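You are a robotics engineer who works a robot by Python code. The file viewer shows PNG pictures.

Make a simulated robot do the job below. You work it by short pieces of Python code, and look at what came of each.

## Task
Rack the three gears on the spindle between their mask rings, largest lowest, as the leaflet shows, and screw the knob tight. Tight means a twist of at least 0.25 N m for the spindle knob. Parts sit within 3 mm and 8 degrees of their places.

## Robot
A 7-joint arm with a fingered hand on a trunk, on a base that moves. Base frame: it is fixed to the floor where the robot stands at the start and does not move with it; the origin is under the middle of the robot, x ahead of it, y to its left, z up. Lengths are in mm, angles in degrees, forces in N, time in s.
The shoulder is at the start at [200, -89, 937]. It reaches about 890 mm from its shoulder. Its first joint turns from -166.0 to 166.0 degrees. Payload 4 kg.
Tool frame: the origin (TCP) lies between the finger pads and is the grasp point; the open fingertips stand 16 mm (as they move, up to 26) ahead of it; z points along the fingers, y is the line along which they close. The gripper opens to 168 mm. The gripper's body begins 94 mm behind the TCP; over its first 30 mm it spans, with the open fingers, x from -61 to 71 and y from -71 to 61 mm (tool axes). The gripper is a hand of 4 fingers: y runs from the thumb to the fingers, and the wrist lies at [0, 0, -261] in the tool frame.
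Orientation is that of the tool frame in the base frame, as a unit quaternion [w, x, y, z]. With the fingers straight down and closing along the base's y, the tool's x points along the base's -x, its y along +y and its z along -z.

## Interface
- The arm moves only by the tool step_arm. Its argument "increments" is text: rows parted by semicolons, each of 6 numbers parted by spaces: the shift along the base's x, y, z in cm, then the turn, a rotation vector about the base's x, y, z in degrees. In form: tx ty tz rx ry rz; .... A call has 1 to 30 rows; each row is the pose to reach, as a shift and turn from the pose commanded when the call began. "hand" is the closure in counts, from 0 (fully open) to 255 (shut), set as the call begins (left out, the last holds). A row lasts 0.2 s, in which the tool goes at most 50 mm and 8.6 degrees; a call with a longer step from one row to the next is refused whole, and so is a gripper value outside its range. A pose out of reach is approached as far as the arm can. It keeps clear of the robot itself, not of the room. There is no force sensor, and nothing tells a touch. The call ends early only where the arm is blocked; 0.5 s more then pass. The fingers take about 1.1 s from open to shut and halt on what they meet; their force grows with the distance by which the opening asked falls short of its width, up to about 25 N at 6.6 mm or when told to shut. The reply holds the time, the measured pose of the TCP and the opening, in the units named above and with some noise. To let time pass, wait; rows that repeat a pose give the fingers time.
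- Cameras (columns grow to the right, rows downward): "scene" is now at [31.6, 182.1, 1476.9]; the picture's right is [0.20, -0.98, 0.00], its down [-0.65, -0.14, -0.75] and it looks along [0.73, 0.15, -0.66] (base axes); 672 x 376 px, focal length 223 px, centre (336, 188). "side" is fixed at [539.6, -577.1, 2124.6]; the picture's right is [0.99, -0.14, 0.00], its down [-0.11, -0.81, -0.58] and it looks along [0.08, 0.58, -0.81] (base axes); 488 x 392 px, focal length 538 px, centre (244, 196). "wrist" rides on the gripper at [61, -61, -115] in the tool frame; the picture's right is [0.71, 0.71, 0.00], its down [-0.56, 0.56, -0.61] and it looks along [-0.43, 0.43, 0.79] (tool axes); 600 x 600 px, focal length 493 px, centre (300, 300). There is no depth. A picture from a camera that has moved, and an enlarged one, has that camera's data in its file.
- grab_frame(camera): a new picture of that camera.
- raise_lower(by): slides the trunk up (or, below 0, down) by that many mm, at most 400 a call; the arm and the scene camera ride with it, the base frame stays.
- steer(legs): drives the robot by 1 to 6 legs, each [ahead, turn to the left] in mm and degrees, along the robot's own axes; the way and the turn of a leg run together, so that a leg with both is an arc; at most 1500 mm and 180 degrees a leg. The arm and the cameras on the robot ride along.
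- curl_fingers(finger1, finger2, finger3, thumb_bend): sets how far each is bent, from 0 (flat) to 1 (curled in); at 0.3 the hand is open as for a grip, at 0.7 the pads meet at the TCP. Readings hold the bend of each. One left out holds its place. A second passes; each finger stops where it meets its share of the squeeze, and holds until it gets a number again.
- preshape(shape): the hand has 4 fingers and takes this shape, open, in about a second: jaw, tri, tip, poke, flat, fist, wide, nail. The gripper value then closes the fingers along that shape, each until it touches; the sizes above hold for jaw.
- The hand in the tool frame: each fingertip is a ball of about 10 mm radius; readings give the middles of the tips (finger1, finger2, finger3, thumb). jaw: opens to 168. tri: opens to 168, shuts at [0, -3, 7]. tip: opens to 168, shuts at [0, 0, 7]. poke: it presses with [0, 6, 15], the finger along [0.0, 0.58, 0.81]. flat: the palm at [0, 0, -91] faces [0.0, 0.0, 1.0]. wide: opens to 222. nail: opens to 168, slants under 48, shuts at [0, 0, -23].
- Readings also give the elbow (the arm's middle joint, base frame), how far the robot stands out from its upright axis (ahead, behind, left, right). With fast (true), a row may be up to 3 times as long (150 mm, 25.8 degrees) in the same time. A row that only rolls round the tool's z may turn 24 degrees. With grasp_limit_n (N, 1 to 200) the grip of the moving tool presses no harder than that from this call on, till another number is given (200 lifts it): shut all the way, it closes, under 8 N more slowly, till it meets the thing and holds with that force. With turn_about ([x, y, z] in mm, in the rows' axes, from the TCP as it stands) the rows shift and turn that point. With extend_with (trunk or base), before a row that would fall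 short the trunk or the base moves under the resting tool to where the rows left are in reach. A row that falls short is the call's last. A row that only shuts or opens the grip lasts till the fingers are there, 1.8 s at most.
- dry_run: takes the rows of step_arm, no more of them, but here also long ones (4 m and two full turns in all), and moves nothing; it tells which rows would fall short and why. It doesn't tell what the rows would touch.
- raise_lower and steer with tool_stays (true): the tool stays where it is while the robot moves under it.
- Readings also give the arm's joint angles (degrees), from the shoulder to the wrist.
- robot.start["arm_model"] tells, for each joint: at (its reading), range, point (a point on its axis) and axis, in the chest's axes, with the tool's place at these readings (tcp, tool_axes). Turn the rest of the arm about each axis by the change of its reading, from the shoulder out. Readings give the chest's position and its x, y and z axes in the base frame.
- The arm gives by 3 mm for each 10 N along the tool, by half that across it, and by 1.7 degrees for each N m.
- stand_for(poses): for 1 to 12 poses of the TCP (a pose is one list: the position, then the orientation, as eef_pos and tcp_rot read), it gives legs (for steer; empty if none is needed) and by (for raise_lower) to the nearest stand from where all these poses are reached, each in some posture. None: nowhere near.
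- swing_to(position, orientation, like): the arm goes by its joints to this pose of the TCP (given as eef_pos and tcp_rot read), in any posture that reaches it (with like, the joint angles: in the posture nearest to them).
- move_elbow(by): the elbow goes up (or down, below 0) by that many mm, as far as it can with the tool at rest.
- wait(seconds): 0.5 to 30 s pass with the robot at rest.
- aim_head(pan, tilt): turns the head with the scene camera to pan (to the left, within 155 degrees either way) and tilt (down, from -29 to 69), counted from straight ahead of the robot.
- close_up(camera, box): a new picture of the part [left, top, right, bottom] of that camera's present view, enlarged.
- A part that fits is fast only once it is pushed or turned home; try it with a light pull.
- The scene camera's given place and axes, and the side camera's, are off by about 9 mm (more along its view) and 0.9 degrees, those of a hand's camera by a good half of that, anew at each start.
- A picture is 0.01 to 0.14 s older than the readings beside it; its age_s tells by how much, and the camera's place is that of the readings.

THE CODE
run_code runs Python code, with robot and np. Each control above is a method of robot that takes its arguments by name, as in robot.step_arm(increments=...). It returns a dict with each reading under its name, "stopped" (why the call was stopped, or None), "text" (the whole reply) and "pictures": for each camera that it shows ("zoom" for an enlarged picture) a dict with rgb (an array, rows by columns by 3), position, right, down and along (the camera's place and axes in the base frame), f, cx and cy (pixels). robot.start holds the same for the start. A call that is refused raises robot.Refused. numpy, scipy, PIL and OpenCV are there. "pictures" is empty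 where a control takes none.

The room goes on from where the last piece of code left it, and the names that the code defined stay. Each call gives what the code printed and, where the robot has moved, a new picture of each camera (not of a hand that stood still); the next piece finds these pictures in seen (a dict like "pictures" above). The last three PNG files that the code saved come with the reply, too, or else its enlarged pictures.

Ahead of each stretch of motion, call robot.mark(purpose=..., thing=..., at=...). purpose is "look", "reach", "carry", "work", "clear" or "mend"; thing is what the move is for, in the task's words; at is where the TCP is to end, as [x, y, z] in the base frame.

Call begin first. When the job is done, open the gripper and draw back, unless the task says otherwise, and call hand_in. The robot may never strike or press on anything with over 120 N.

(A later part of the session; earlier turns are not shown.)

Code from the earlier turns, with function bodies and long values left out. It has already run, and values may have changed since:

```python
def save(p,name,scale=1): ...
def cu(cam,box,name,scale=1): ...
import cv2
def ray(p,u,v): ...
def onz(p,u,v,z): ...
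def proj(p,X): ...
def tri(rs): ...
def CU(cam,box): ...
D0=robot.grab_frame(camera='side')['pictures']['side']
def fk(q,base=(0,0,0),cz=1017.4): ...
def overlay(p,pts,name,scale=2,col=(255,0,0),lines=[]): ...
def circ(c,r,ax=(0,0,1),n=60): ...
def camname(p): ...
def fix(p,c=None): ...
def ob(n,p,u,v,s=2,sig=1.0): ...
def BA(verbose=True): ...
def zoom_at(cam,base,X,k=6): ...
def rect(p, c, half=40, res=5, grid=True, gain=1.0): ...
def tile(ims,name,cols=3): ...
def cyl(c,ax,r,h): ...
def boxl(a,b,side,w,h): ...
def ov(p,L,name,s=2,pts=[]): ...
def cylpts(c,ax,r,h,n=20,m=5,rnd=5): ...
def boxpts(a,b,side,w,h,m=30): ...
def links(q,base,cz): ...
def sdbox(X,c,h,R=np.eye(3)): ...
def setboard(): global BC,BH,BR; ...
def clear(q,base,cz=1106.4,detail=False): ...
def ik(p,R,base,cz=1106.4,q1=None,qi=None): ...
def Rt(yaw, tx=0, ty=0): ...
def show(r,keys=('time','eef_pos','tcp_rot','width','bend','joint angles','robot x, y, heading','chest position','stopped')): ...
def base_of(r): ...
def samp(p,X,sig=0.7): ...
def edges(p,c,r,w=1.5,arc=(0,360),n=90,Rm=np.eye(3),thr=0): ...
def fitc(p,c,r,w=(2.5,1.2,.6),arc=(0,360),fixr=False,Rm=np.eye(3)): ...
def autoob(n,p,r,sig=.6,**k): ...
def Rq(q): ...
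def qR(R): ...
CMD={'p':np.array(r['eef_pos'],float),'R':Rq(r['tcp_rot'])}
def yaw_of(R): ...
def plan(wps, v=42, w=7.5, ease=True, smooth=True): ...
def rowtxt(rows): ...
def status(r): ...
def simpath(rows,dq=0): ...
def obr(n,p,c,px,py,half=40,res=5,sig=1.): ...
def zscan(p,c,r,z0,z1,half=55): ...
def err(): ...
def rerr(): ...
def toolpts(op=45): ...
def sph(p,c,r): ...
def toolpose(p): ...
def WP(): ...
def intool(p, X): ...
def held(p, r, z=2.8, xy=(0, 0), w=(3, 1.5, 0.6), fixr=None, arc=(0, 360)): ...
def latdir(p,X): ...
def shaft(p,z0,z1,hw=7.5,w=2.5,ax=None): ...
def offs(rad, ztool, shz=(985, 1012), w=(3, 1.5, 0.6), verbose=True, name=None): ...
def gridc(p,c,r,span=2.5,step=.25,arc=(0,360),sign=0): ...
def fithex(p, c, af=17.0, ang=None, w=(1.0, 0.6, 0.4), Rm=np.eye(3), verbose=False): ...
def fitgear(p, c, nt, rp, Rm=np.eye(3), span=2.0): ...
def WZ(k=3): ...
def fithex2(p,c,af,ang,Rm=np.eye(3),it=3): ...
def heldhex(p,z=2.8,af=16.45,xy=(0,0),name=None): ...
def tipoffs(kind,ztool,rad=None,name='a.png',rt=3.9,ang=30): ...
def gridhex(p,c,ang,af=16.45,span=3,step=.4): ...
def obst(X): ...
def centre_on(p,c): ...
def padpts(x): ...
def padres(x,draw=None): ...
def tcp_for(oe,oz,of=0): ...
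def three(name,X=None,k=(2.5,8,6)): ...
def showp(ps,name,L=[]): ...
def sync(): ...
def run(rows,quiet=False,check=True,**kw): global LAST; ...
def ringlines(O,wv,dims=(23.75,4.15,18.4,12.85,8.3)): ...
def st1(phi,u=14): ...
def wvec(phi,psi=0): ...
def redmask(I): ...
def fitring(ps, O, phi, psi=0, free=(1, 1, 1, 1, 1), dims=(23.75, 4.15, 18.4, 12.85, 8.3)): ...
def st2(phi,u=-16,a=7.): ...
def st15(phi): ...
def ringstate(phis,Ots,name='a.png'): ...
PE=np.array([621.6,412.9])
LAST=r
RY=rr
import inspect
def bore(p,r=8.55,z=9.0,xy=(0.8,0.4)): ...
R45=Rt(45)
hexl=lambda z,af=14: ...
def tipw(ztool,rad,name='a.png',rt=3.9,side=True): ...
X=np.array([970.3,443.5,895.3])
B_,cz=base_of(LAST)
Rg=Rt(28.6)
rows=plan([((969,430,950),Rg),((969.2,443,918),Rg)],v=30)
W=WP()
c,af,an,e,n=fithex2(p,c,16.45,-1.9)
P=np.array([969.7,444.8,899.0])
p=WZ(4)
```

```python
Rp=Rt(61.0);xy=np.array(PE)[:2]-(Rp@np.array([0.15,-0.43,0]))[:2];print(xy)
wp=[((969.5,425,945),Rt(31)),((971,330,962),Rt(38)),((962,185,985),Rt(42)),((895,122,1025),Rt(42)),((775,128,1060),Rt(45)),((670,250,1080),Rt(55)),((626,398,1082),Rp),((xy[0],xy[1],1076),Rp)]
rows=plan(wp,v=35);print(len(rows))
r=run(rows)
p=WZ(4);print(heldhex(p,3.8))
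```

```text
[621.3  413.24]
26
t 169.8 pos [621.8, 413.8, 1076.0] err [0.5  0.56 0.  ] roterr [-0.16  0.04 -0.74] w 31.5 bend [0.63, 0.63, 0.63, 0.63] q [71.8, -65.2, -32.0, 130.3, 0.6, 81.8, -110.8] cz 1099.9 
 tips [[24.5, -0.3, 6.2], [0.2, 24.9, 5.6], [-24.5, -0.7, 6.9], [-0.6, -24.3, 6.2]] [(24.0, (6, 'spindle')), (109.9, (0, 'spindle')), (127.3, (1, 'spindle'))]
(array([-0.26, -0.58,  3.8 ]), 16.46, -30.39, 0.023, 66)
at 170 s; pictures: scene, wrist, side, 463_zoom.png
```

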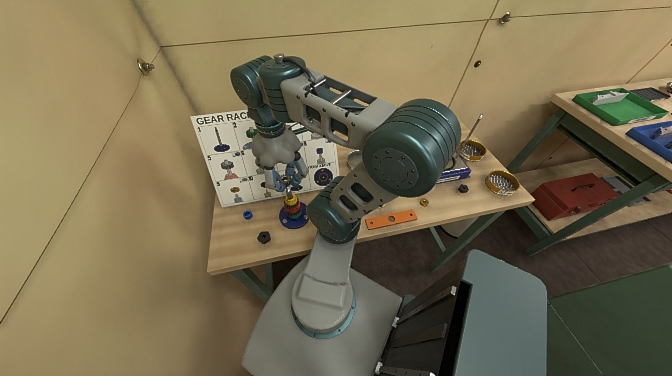

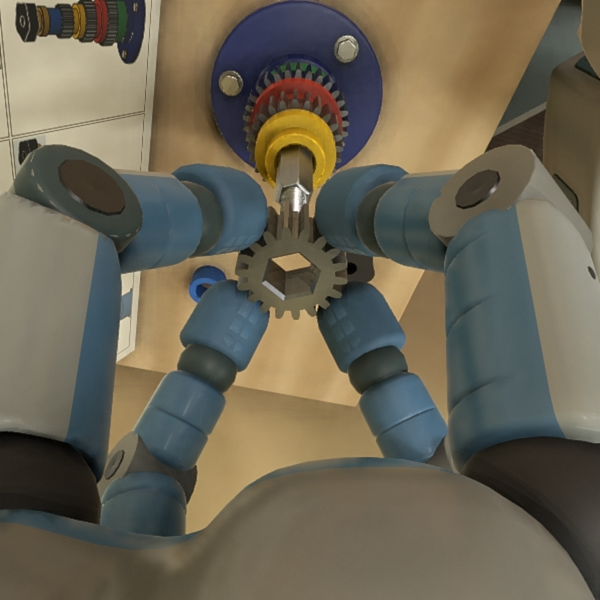

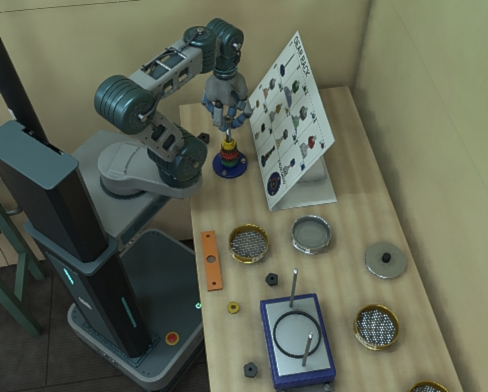

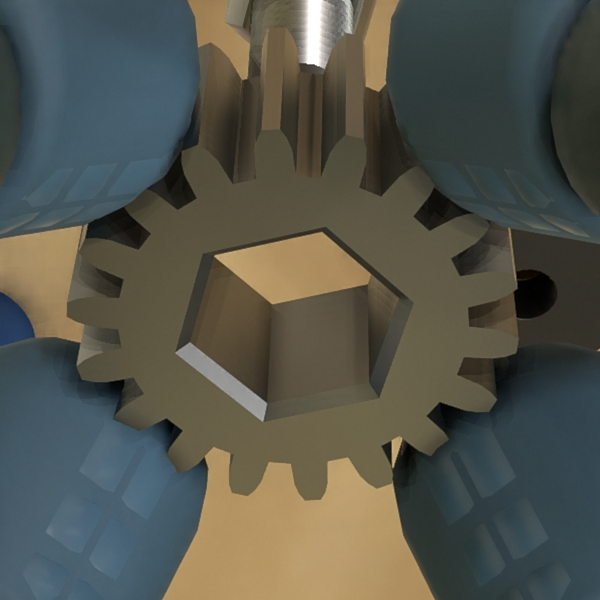

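```python
Rp=Rt(61.2);xy=np.array(PE)[:2]-(Rp@np.array([-0.26,-0.58,0]))[:2];print(xy)
r=run([(np.array([*xy,z]),Rp) for z in (1069,1061,1053,1046)])
o,pics=tipoffs('hex',3.8)
```

```text
[620.97 412.95]
t 171.1 pos [620.8, 413.0, 1046.3] err [-0.17  0.05  0.3 ] roterr [-0.16  0.04 -0.43] w 31.6 bend [0.63, 0.63, 0.63, 0.63] q [72.1, -65.1, -31.5, 135.8, 0.2, 75.8, -111.4] cz 1099.9 
 tips [[24.5, -0.3, 6.2], [0.2, 24.9, 5.6], [-25.4, 0.5, 5.9], [-0.6, -24.3, 6.2]] [(15.3, (6, 'spindle')), (110.9, (0, 'spindle')), (114.3, (6, 'board'))]
wrist part [ 622.47  412.72 1041.64] 16.48 30.36 0.03 tip [ 623.02  412.61 1041.8 ] 3.89 0.02 lat 0.51
scene part [ 623.21  413.16 1041.64] 17.25 30.73 0.07 tip [ 621.97  414.04 1041.8 ] 3.96 0.06 lat -1.0
side part [ 621.96  414.99 1041.64] 17.2 29.93 0.06 tip [ 622.12  414.47 1041.8 ] 4.06 0.07 lat 0.2
offset [-0.26 -1.06  1.58]
at 171 s; pictures: scene, wrist, side, a.png
```

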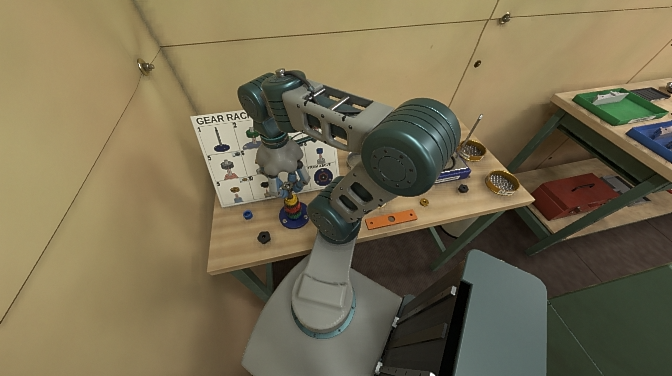

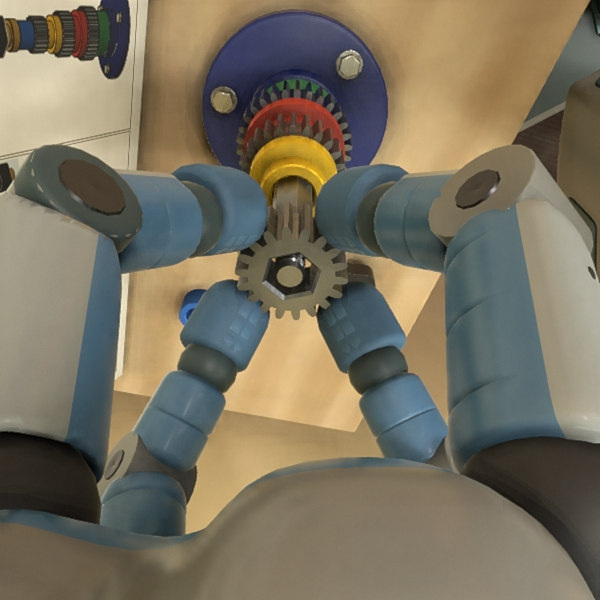

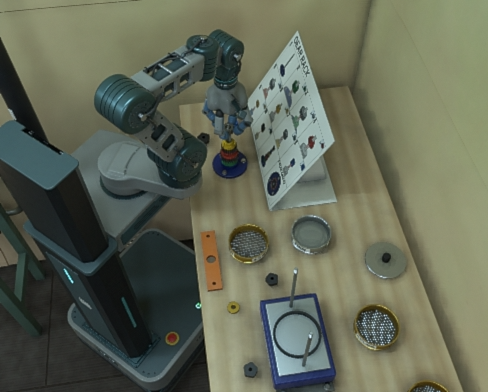

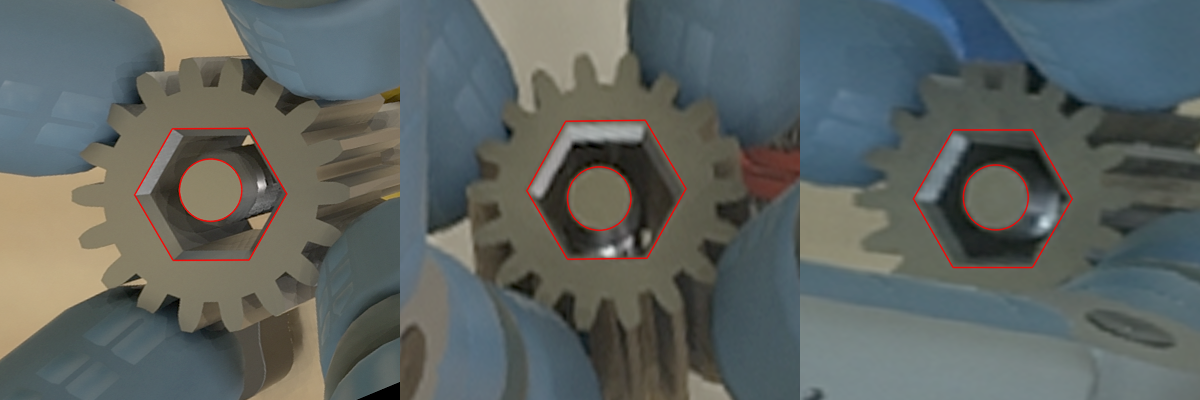

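```python
xy=CMD['p'][:2]-o[:2]*np.array([1,.9])
r=run([(np.array([*xy,z]),Rp) for z in (1044.5,1042,1039.5,1037,1034,1030)])
p=WZ(4);h=heldhex(p,3.8);print(h)
if abs(h[1]-16.45)<0.2 and abs(h[0][0]-h[0][1])<1.5:
    r=run([(np.array([*xy,z]),Rp) for z in (1024,1016,1010,1007,1006)])
    ps=three('b.png')
```

```text
t 172.8 pos [621.4, 414.0, 1031.0] err [0.18 0.09 1.  ] roterr [-0.16  0.04 -0.43] w 31.6 bend [0.63, 0.63, 0.63, 0.62] q [71.8, -65.0, -30.7, 138.6, 0.2, 72.3, -111.2] cz 1099.9 
 tips [[24.5, -0.3, 6.2], [0.2, 24.9, 5.6], [-25.4, 0.5, 5.9], [-0.6, -24.3, 6.2]] [(14.9, (6, 'spindle')), (105.9, (6, 'board')), (108.4, (6, 'prop'))]
(array([-0.19, -0.6 ,  3.8 ]), 16.48, -30.67, 0.025, 58)
t 174.3 pos [620.2, 414.5, 1006.3] err [-1.02  0.59  0.3 ] roterr [-0.16  0.04 -0.43] w 31.5 bend [0.63, 0.63, 0.63, 0.63] q [76.9, -71.6, -25.7, 140.2, 0.1, 65.6, -109.6] cz 1100.2 
 tips [[24.5, -0.3, 6.2], [0.2, 24.9, 5.6], [-25.4, 0.5, 5.9], [-0.6, -24.3, 6.2]] [(15.3, (6, 'spindle')), (93.7, (6, 'board')), (96.2, (6, 'prop'))]
at 174 s; pictures: scene, wrist, side, b.png
```

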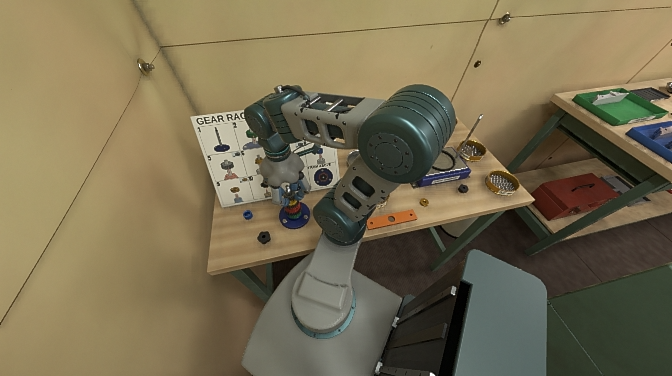

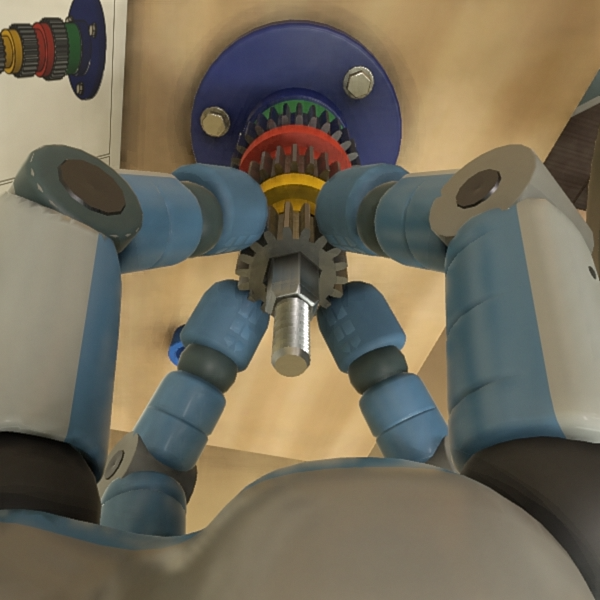

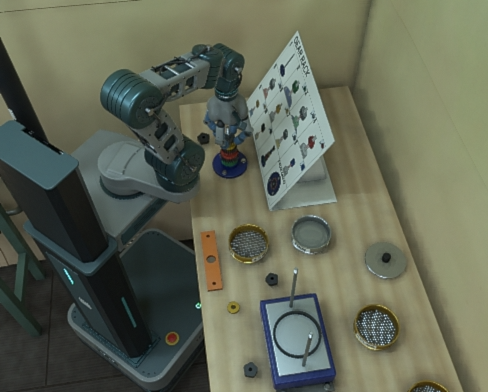

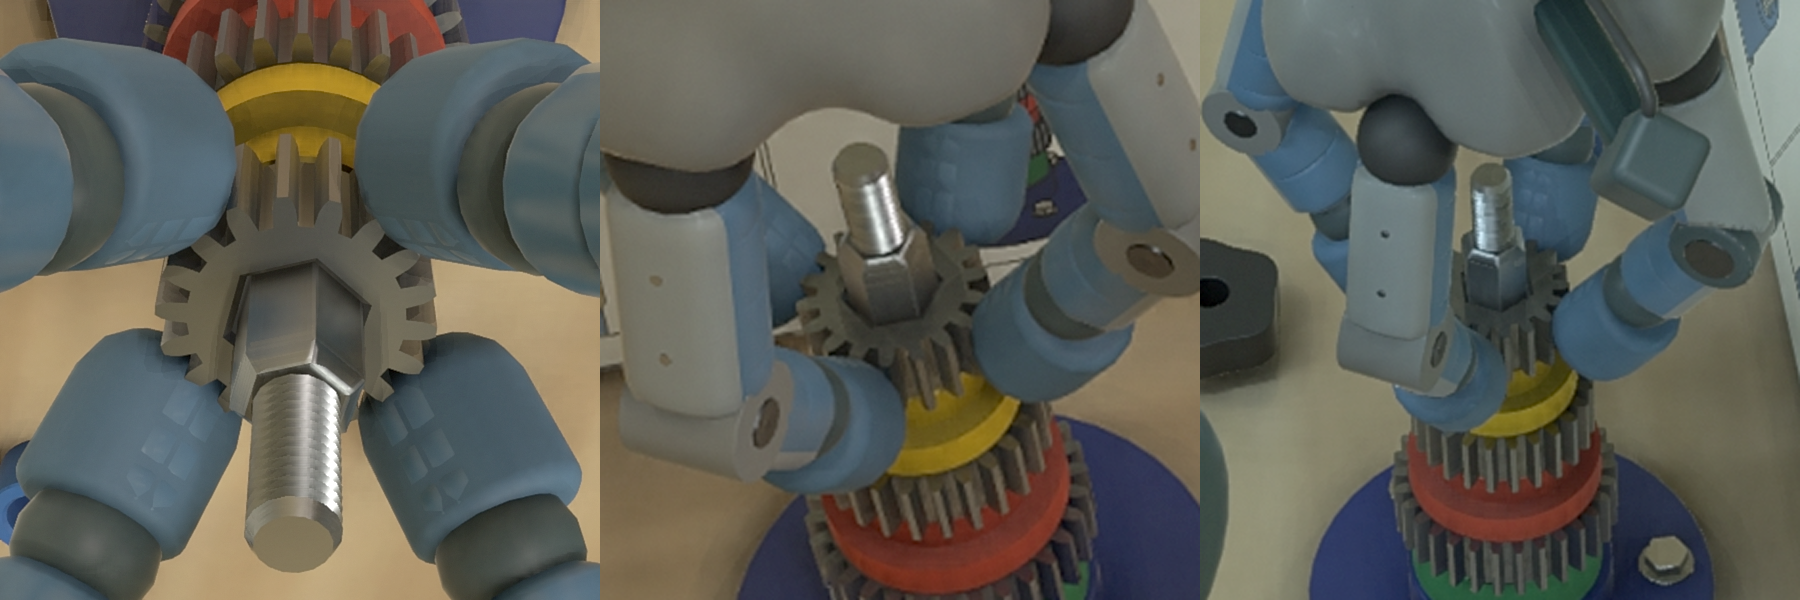

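```python
x,y=CMD['p'][:2]
wp=[((x,y,1040),Rp),((624,428,1072),Rt(58)),((636,490,1062),Rt(52)),((648,548,985),Rt(46)),((651,564,930),R45)]
rows=plan(wp,v=40);print(len(rows));print(robot.dry_run(increments=rowtxt(rows))['text'])
B_,cz=base_of(LAST);q=np.array(LAST['joint angles'])
for p_,R_ in rows+[(np.array([651,564,899.]),R45)]:
    for q1 in (75,):
        q,e=ik(p_,R_,B_,cz,q1=q1-(p_[1]-414)*.2,qi=q);print(p_,np.round(q),round(e,1),clear(q,B_,cz,True)[:3])
```

```text
9
every row is in reach
fingertips at the last pose, as now bent (base frame): [[634.0, 547.0, 924.0], [633.0, 582.0, 924.0], [669.0, 582.0, 924.0], [668.0, 547.0, 924.0]]
[ 621.22  413.91 1026.06] [  75.  -69.  -29.  138.   -0.   71. -110.] 0.0 [(14.9, (6, 'spindle')), (104.2, (6, 'board')), (106.7, (6, 'prop'))]
[ 622.27  419.22 1061.71] [  74.  -69.  -29.  131.   -0.   78. -108.] 0.0 [(13.6, (6, 'spindle')), (115.2, (0, 'spindle')), (121.4, (6, 'board'))]
[ 628.2   449.78 1070.07] [  68.  -66.  -28.  128.   -0.   79. -101.] 0.0 [(14.1, (6, 'spindle')), (99.0, (0, 'spindle')), (116.8, (1, 'spindle'))]
[ 635.    484.98 1063.5 ] [ 61. -62. -25. 128.  -0.  77. -95.] 0.0 [(27.9, (6, 'spindle')), (83.9, (0, 'spindle')), (98.6, (1, 'spindle'))]
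[ 640.98  514.17 1043.62] [ 55. -58. -21. 129.  -0.  72. -90.] 0.0 [(48.0, (6, 'spindle')), (71.5, (0, 'spindle')), (82.8, (1, 'spindle'))]
[ 645.21  534.27 1013.57] [ 51. -55. -18. 132.  -0.  65. -88.] 0.0 [(55.1, (6, 'spindle')), (66.6, (0, 'spindle')), (73.3, (1, 'spindle'))]
[648.34 549.76 980.73] [ 48. -52. -13. 135.  -0.  58. -85.] 0.0 [(54.3, (6, 'spindle')), (61.5, (0, 'spindle')), (62.2, (6, 'board'))]
[650.45 560.82 946.08] [ 46. -50.  -8. 138.  -0.  50. -84.] 0.0 [(41.2, (6, 'spindle')), (43.1, (6, 'board')), (45.6, (6, 'prop'))]
[651. 564. 930.] [ 45. -50.  -5. 139.  -0.  46. -84.] 0.0 [(34.5, (6, 'board')), (37.0, (6, 'prop')), (42.6, (6, 'spindle'))]
[651. 564. 899.] [ 45. -50.   0. 141.  -0.  38. -84.] 0.0 [(19.9, (6, 'board')), (21.6, (6, 'prop')), (42.6, (6, 'spindle'))]
at 174 s; pictures: scene, wrist, side
```

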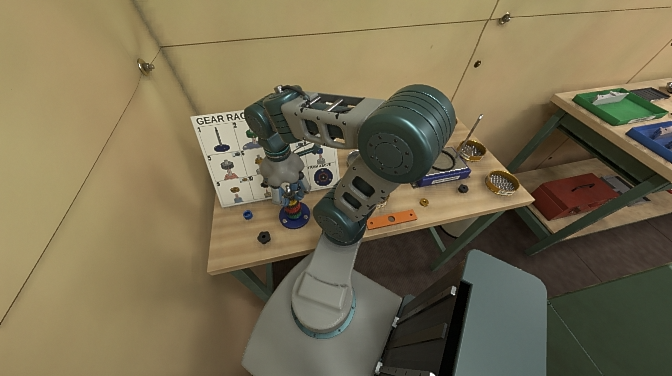

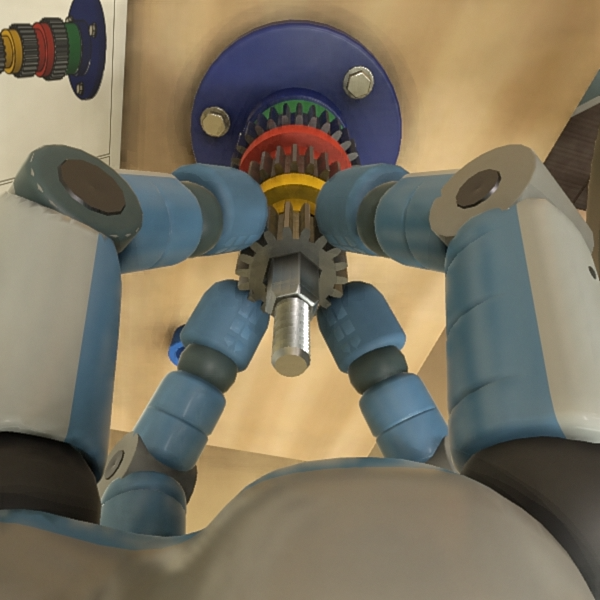

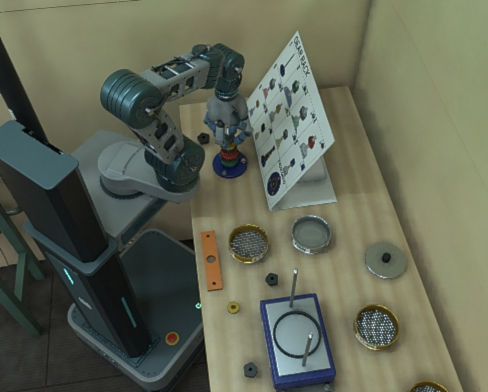

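```python
robot.mark(purpose='clear',thing='small gear',at=[624,428,1072])
r=run([(CMD['p'],CMD['R'])],hand=168,quiet=True)
wp=[((x,y,1042),Rp),((623,424,1073),Rt(59)),((636,490,1064),Rt(52)),((648,548,985),Rt(46)),((651,563.5,922),R45)]
rows=plan(wp,v=40)
run(rows[:2],quiet=True)
robot.mark(purpose='reach',thing='blue mask ring',at=[651.5,565,899])
r=run(rows[2:])
W=WP();X=np.array([651.5,565,896.5]);p=zoom_at('wrist',W,X,3)
c=gridc(p,X,13.4,3,.3);c,rr,e,m=fitc(p,c,13.4,w=(.9,.5));print(c,rr,e,m,intool(p,c),centre_on(p,c));ov(p,[circ(c,rr)],'a.png',1.5)
```

```text
t 178.1 pos [652.1, 562.4, 922.9] err [ 1.1 -1.1  0.9] roterr [ 0.04 -0.11  0.03] w 58.2 bend [0.56, 0.57, 0.56, 0.56] q [58.8, -67.7, 3.1, 132.1, 0.0, 44.9, -79.4] cz 1100.4 
 tips [[38.5, -0.6, 5.5], [0.1, 37.3, 6.5], [-38.0, -0.4, 6.6], [0.3, -37.0, 6.1]] [(30.0, (6, 'board')), (32.5, (6, 'prop')), (42.2, (6, 'spindle'))]
[653.32 565.22 896.5 ] 13.310342884599644 0.023177552454897866 88 [-1.12  1.06 26.05] [650.97 566.1 ]
at 178 s; pictures: scene, wrist, side, a.png
```

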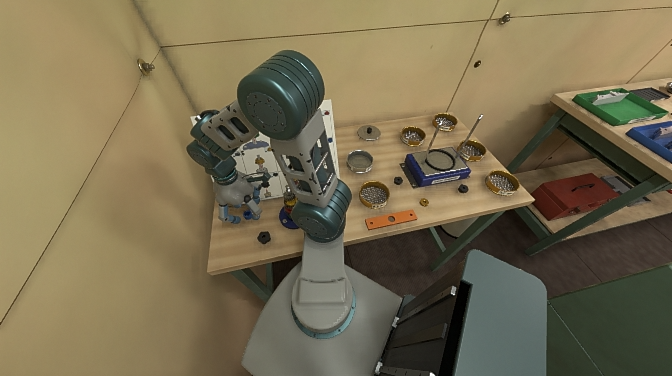

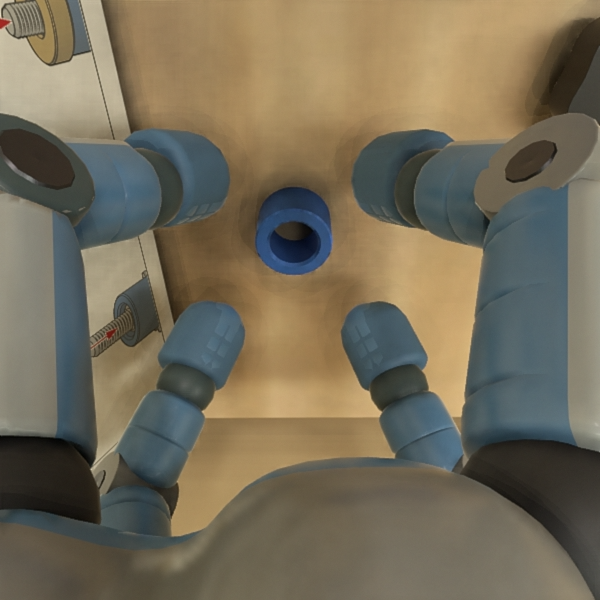

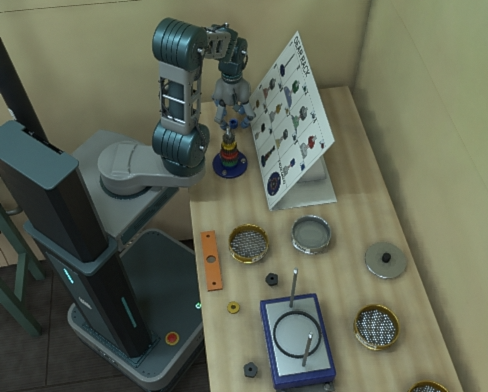

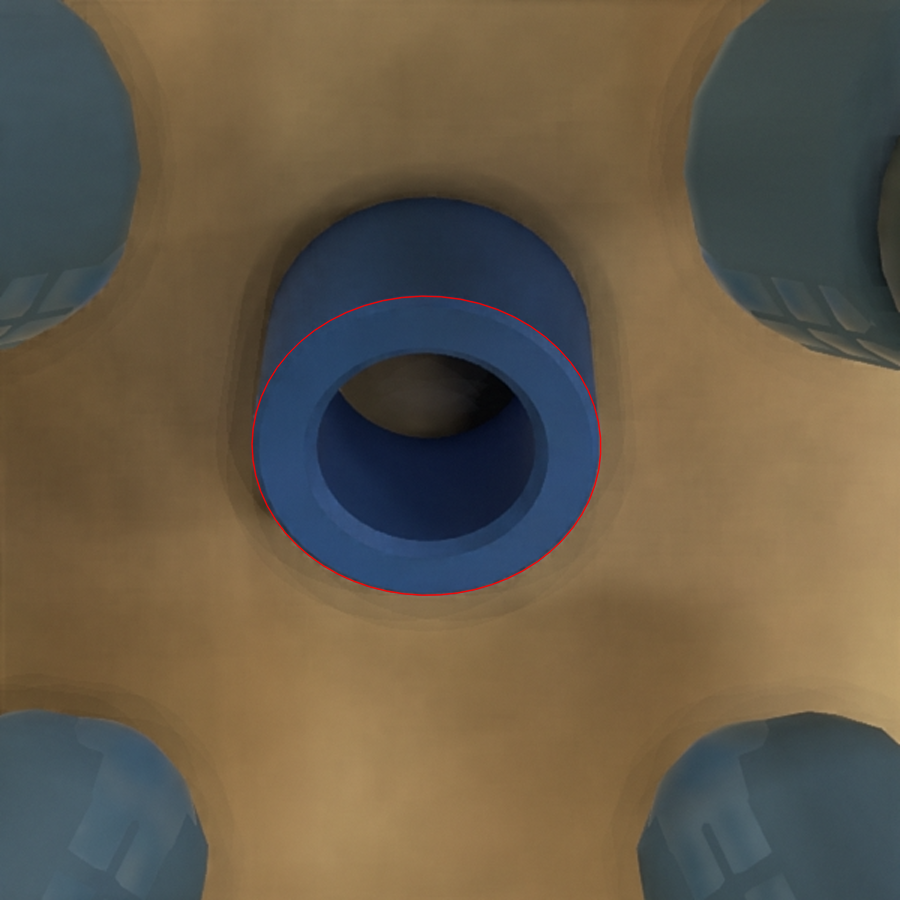

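```python
P=np.array([651.0,566.0,898.6])
r=run([(P+[0,0,12],R45),(P+[0,0,3],R45),(P,R45)],quiet=True)
r=run([(P,R45)],hand=255,grasp_limit_n=6)
robot.mark(purpose='carry',thing='blue mask ring',at=[621.6,413,1024])
r=run([(P+[0,0,4],R45),(P+[0,0,14],R45)])
p=WZ(4);print(held(p,RY,z=4,fixr=RY))
```

```text
t 180.9 pos [652.3, 565.7, 897.6] err [ 1.3 -0.3 -1. ] roterr [-0.04  0.11 -0.44] w 24.5 bend [0.64, 0.66, 0.66, 0.64] q [58.3, -67.3, 6.9, 133.4, 0.0, 39.8, -78.8] cz 1100.4 
 tips [[22.4, -0.8, 6.9], [-0.1, 18.5, 5.9], [-19.9, 0.4, 6.5], [0.0, -22.6, 5.8]] [(19.0, (6, 'board')), (20.5, (6, 'prop')), (43.5, (6, 'spindle'))]
t 181.7 pos [649.8, 565.8, 912.5] err [-1.2 -0.2 -0.1] roterr [-0.04  0.11 -0.44] w 24.7 bend [0.64, 0.66, 0.66, 0.64] q [58.2, -67.3, 4.5, 132.8, 0.0, 42.7, -78.6] cz 1100.4 
 tips [[22.4, -0.8, 6.9], [-0.1, 18.5, 5.9], [-19.9, 0.4, 6.5], [0.0, -22.6, 5.8]] [(25.4, (6, 'board')), (27.9, (6, 'prop')), (43.2, (6, 'spindle'))]
(array([ 1.7 , -2.4 ,  3.97]), 13.52, 0.07)
at 182 s; pictures: scene, wrist, side, 501_zoom.png
```

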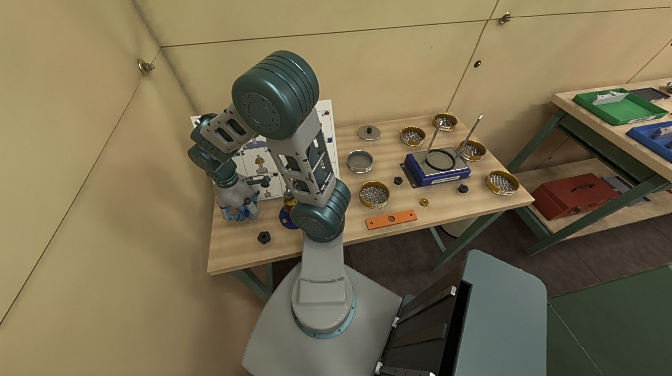

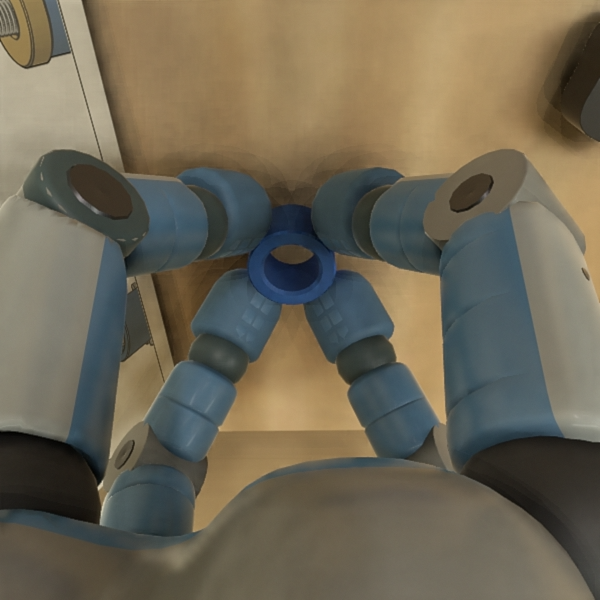

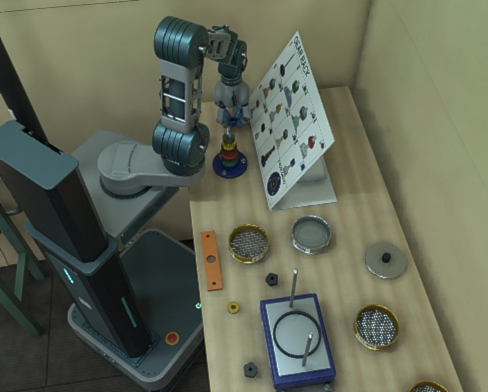

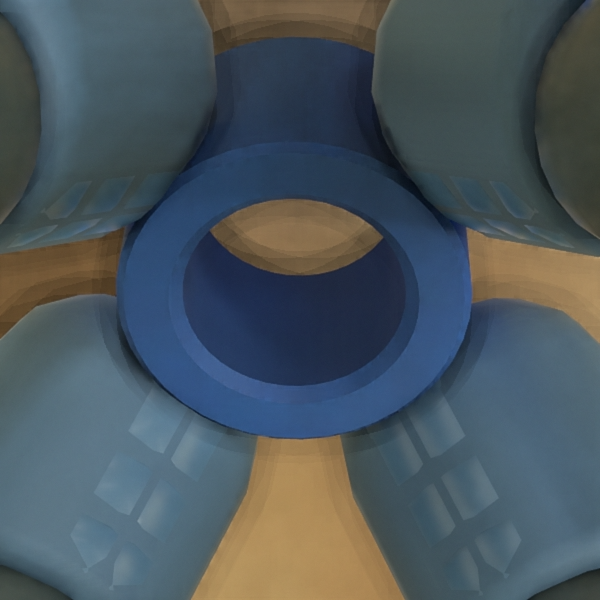

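```python
PE=np.array([621.6,413.6]);xy=PE-(R45@np.array([1.7,-2.4,0]))[:2];print(xy)
wp=[((648,552,975),R45),((637,495,1060),R45),((625,436,1080),R45),((xy[0],xy[1],1077),R45)]
rows=plan(wp,v=35)+[(np.array([*xy,z]),R45) for z in (1070,1062,1054,1046.5)]
r=run(rows)
o1,p=tipw(4.0,RY,'b.png')
o,pics=tipoffs('ring',4.0,RY)
```

```text
[621.11 416.5 ]
t 184.7 pos [621.8, 416.2, 1046.1] err [ 0.69 -0.3  -0.4 ] roterr [-0.04  0.11 -0.44] w 24.7 bend [0.64, 0.65, 0.66, 0.63] q [77.2, -72.4, -27.3, 133.3, 0.1, 74.2, -92.7] cz 1100.1 
 tips [[22.4, -0.8, 6.9], [-0.3, 17.8, 7.0], [-19.9, 0.4, 6.5], [0.0, -22.6, 5.8]] [(14.2, (6, 'spindle')), (117.9, (6, 'board')), (120.4, (6, 'prop'))]
part in tool [ 1.35 -1.92  4.67] 13.44 0.05 tip in tool [ 1.99 -1.51  4.71] 3.96 0.03 offset [0.75 0.16 0.03]
wrist part [ 623.32  412.54 1042.35] 13.43 0 0.06 tip [ 622.6   412.74 1041.8 ] 3.96 0.02 lat -0.72
scene part [ 623.13  413.5  1042.35] 13.54 0 0.16 tip [ 621.87  414.03 1041.8 ] 3.99 0.08 lat -0.66
side part [ 623.21  414.42 1042.35] 13.31 0 0.14 tip [ 622.15  414.47 1041.8 ] 4.03 0.08 lat -1.06
offset [ 0.85 -0.57  1.09]
at 185 s; pictures: scene, wrist, side, b.png, a.png
```

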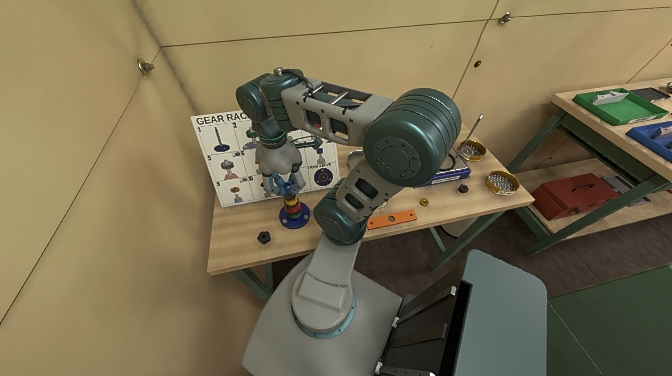

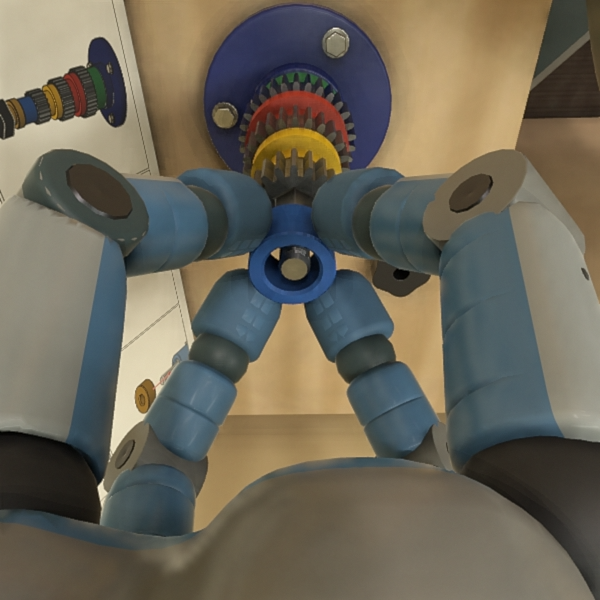

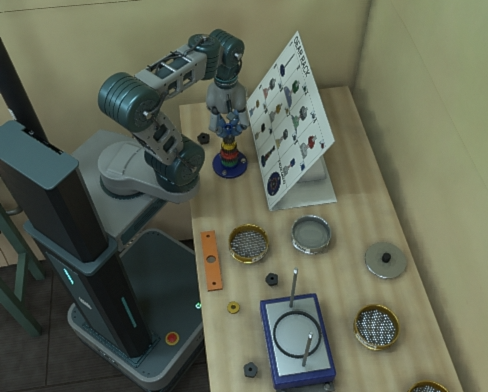

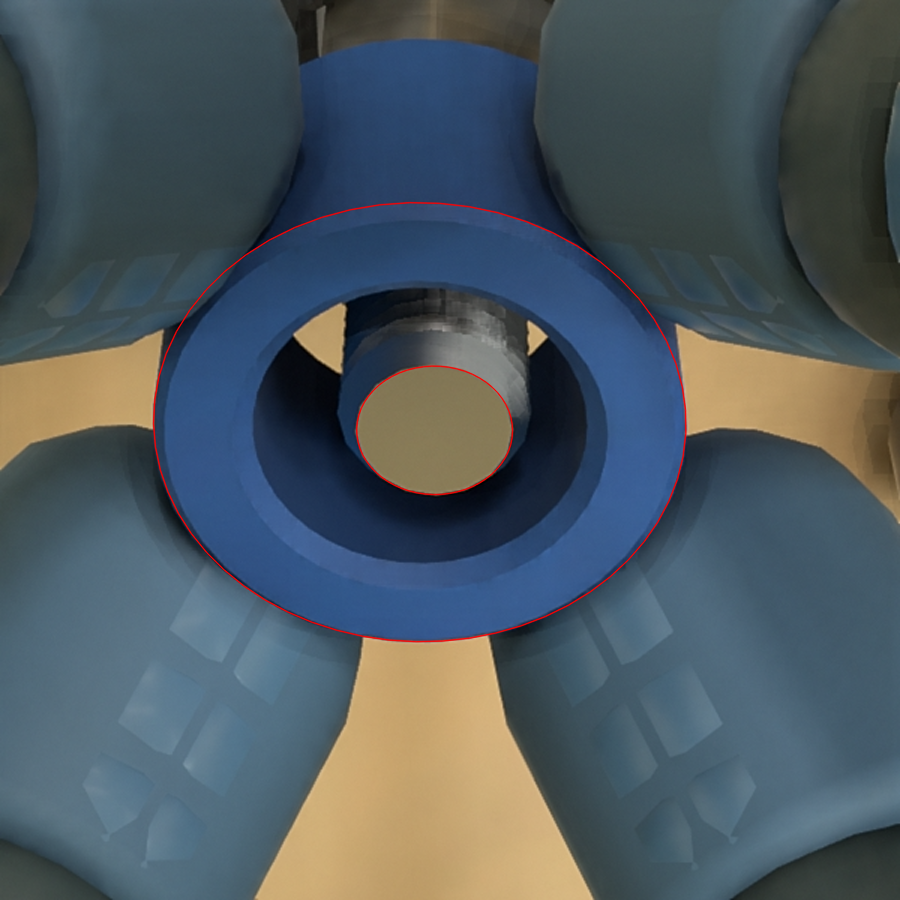

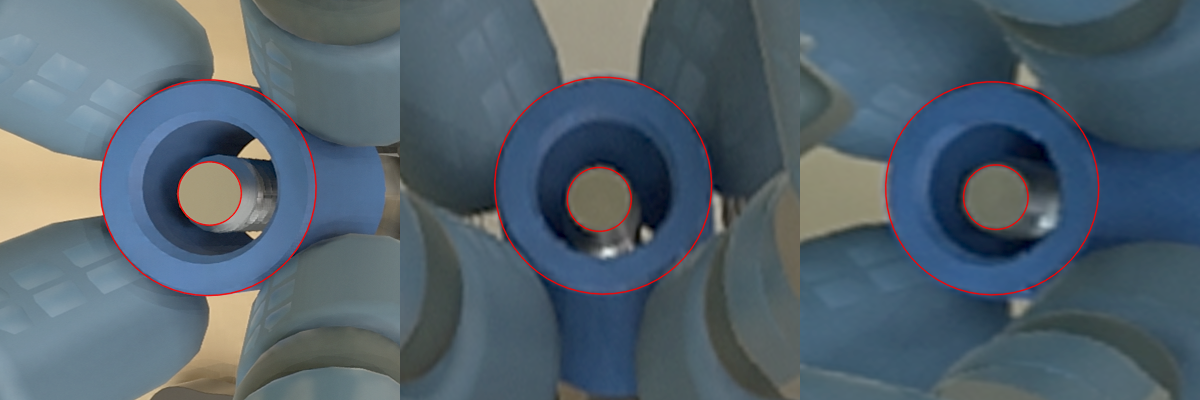

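```python
xy=CMD['p'][:2]-np.array([0.8,-0.45])
r=run([(np.array([*xy,z]),R45) for z in (1044.5,1042,1039.5,1036.5,1032,1027.5,1024.8)])
p=WZ(4);print(held(p,RY,z=4,fixr=RY))
ps=three('b.png')
```

```text
t 186.5 pos [620.2, 417.5, 1023.9] err [-0.11  0.55 -0.9 ] roterr [-0.04  0.11 -0.44] w 24.2 bend [0.64, 0.65, 0.65, 0.63] q [76.9, -72.4, -26.6, 137.1, 0.1, 69.7, -92.3] cz 1100.1 
 tips [[22.4, -0.8, 6.9], [-0.3, 17.8, 7.0], [-19.9, 0.4, 6.5], [0.0, -22.6, 5.8]] [(12.8, (6, 'spindle')), (108.4, (6, 'board')), (110.9, (6, 'prop'))]
(array([ 1.11, -1.86,  5.06]), 13.4, 0.04)
at 187 s; pictures: scene, wrist, side, b.png
```

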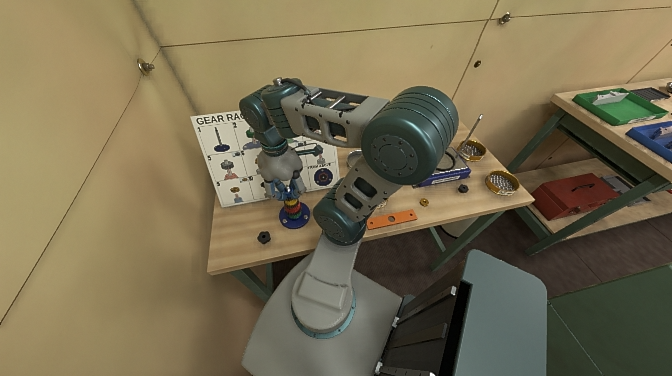

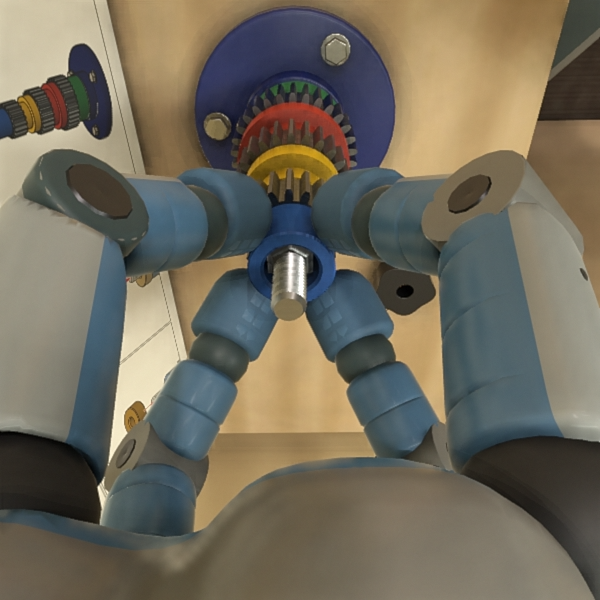

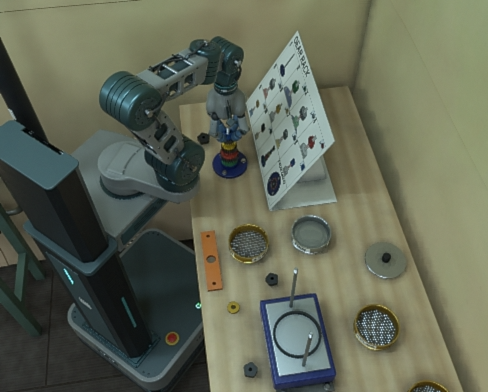

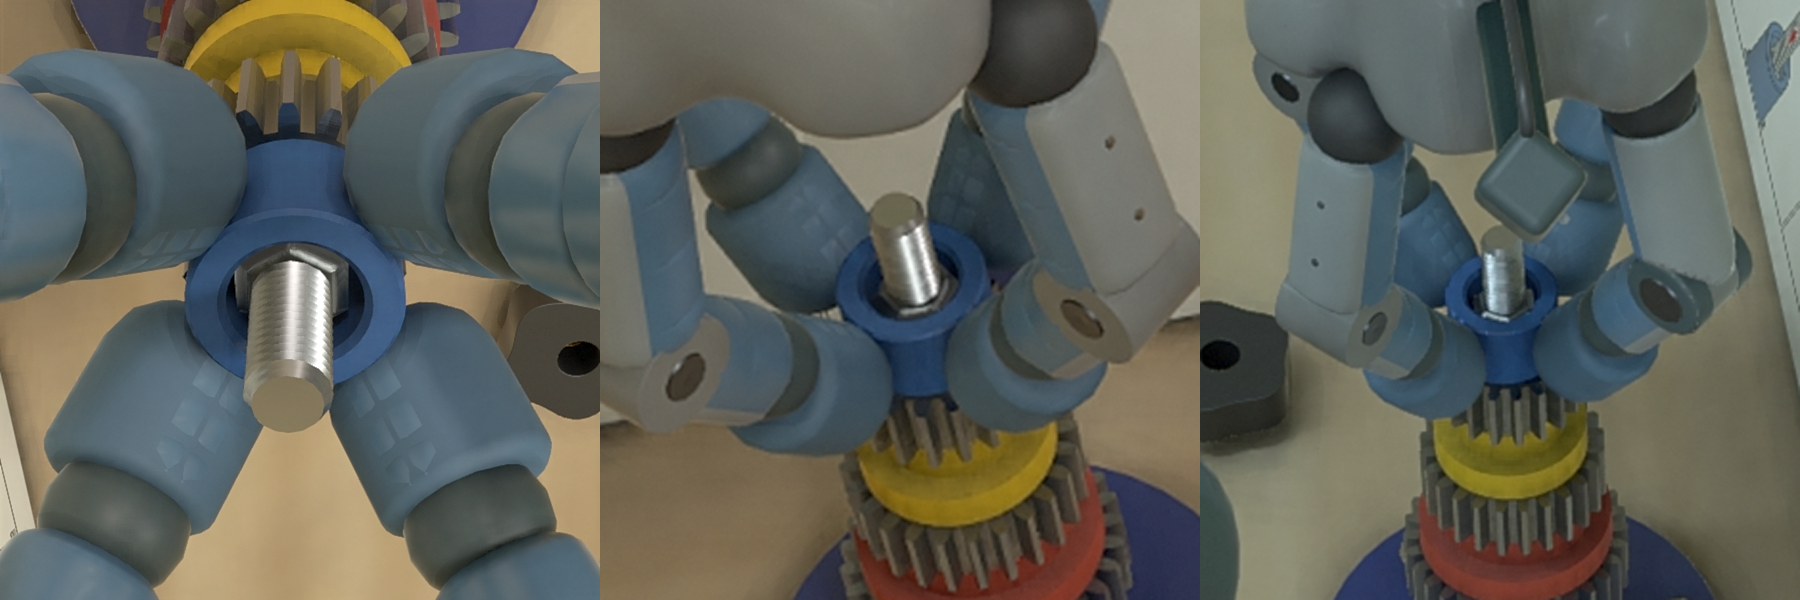

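```python
B_,cz=base_of(LAST);L=links(np.array(LAST['joint angles']),B_,cz);print({k:v.shape for k,v in L.items()})
for i in (0,1,2): 
    if i in L: print(i,L[i].min(0),L[i].max(0))
for v in ([134,0,-10],[-134,0,-10],[0,103,7],[0,-103,7],[110,0,-50],[-110,0,-50]):
    X=CMD['p']+CMD['R']@np.array(v,float)
    print(v,X,[round(float(np.linalg.norm(L[i]-X,axis=1).min())) for i in L if i<4],{k:round(float(d[0])) for k,d in obst(X[None]).items() if d[0]<120})
Xw=np.array([572.7,-35,888])
S=robot.grab_frame(camera='scene')['pictures']['scene'];Dn=robot.grab_frame(camera='side')['pictures']['side']
pa=zoom_at('side',D0,Xw,2.2);pb=zoom_at('scene',S,Xw,4)
tile([rect(pa,[590,-35,888],190,2,False),rect(pb,[590,-35,888],190,2,False)],'a.png')
pa=zoom_at('side',D0,Xw,12);pb=zoom_at('scene',S,Xw,16);showp([pa,pb],'b.png')
```

```text
{0: (312, 3), 1: (156, 3), 2: (396, 3), 3: (640, 3), 4: (220, 3), 6: (384, 3)}
0 [263.24 222.31 940.4 ] [ 539.53  438.78 1024.4 ]
1 [ 398.66  207.99 1045.6 ] [ 553.44  363.57 1154.8 ]
2 [ 349.37  164.92 1087.32] [ 529.63  339.37 1397.57]
[134, 0, -10] [ 525.55  322.2  1034.8 ] [13, 35, 82, 242] {}
[-134, 0, -10] [ 715.06  511.7  1034.8 ] [265, 280, 301, 295] {'board': 69, 'prop': 71}
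[0, 103, 7] [ 547.47  489.78 1017.8 ] [153, 160, 191, 268] {'spindle': 100}
[0, -103, 7] [ 693.14  344.12 1017.8 ] [162, 169, 199, 270] {'board': 81, 'prop': 84, 'spindle': 90}
[110, 0, -50] [ 542.52  339.17 1074.8 ] [57, 35, 61, 196] {'spindle': 106}
[-110, 0, -50] [ 698.09  494.73 1074.8 ] [247, 251, 270, 249] {'board': 104, 'prop': 106, 'spindle': 107}
at 187 s; pictures: b.png
```

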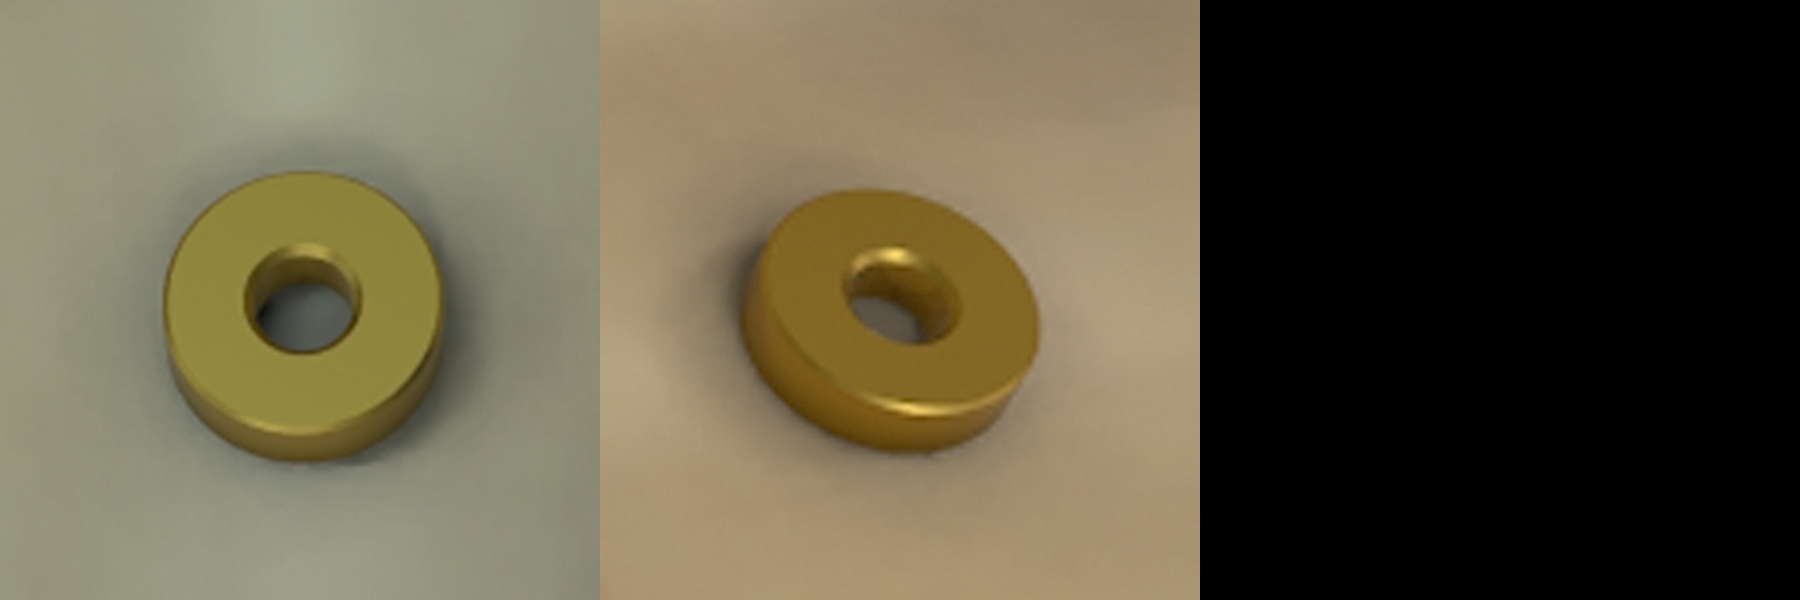

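View /tmp/a.png

```text
The path /tmp/a.png does not exist. Please provide a valid path.
```

```python
import os;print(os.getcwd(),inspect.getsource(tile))
pa=zoom_at('side',D0,Xw,2.2)
im=rect(pa,[590,-35,888],200,2.5,False)
def px(X): return (int(500-(X[1]+35)*2.5),int(500-(X[0]-590)*2.5))
for yw,col in ((-75,(255,0,0)),(-135,(0,255,255)),(-90,(255,255,0))):
    Rr=Rt(yw)
    for v in ([124,0,0],[-124,0,0],[97,0,0],[-97,0,0],[0,30,0],[0,-30,0]):
        cv2.circle(im,px(Xw+Rr@np.array(v,float)),28,col,1)
from PIL import Image
Image.fromarray(im).save('c.png')
```

```text
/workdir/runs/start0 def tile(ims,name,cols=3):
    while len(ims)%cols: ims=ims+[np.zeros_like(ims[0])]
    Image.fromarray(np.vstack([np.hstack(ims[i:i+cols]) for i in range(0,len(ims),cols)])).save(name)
at 187 s; pictures: c.png
```

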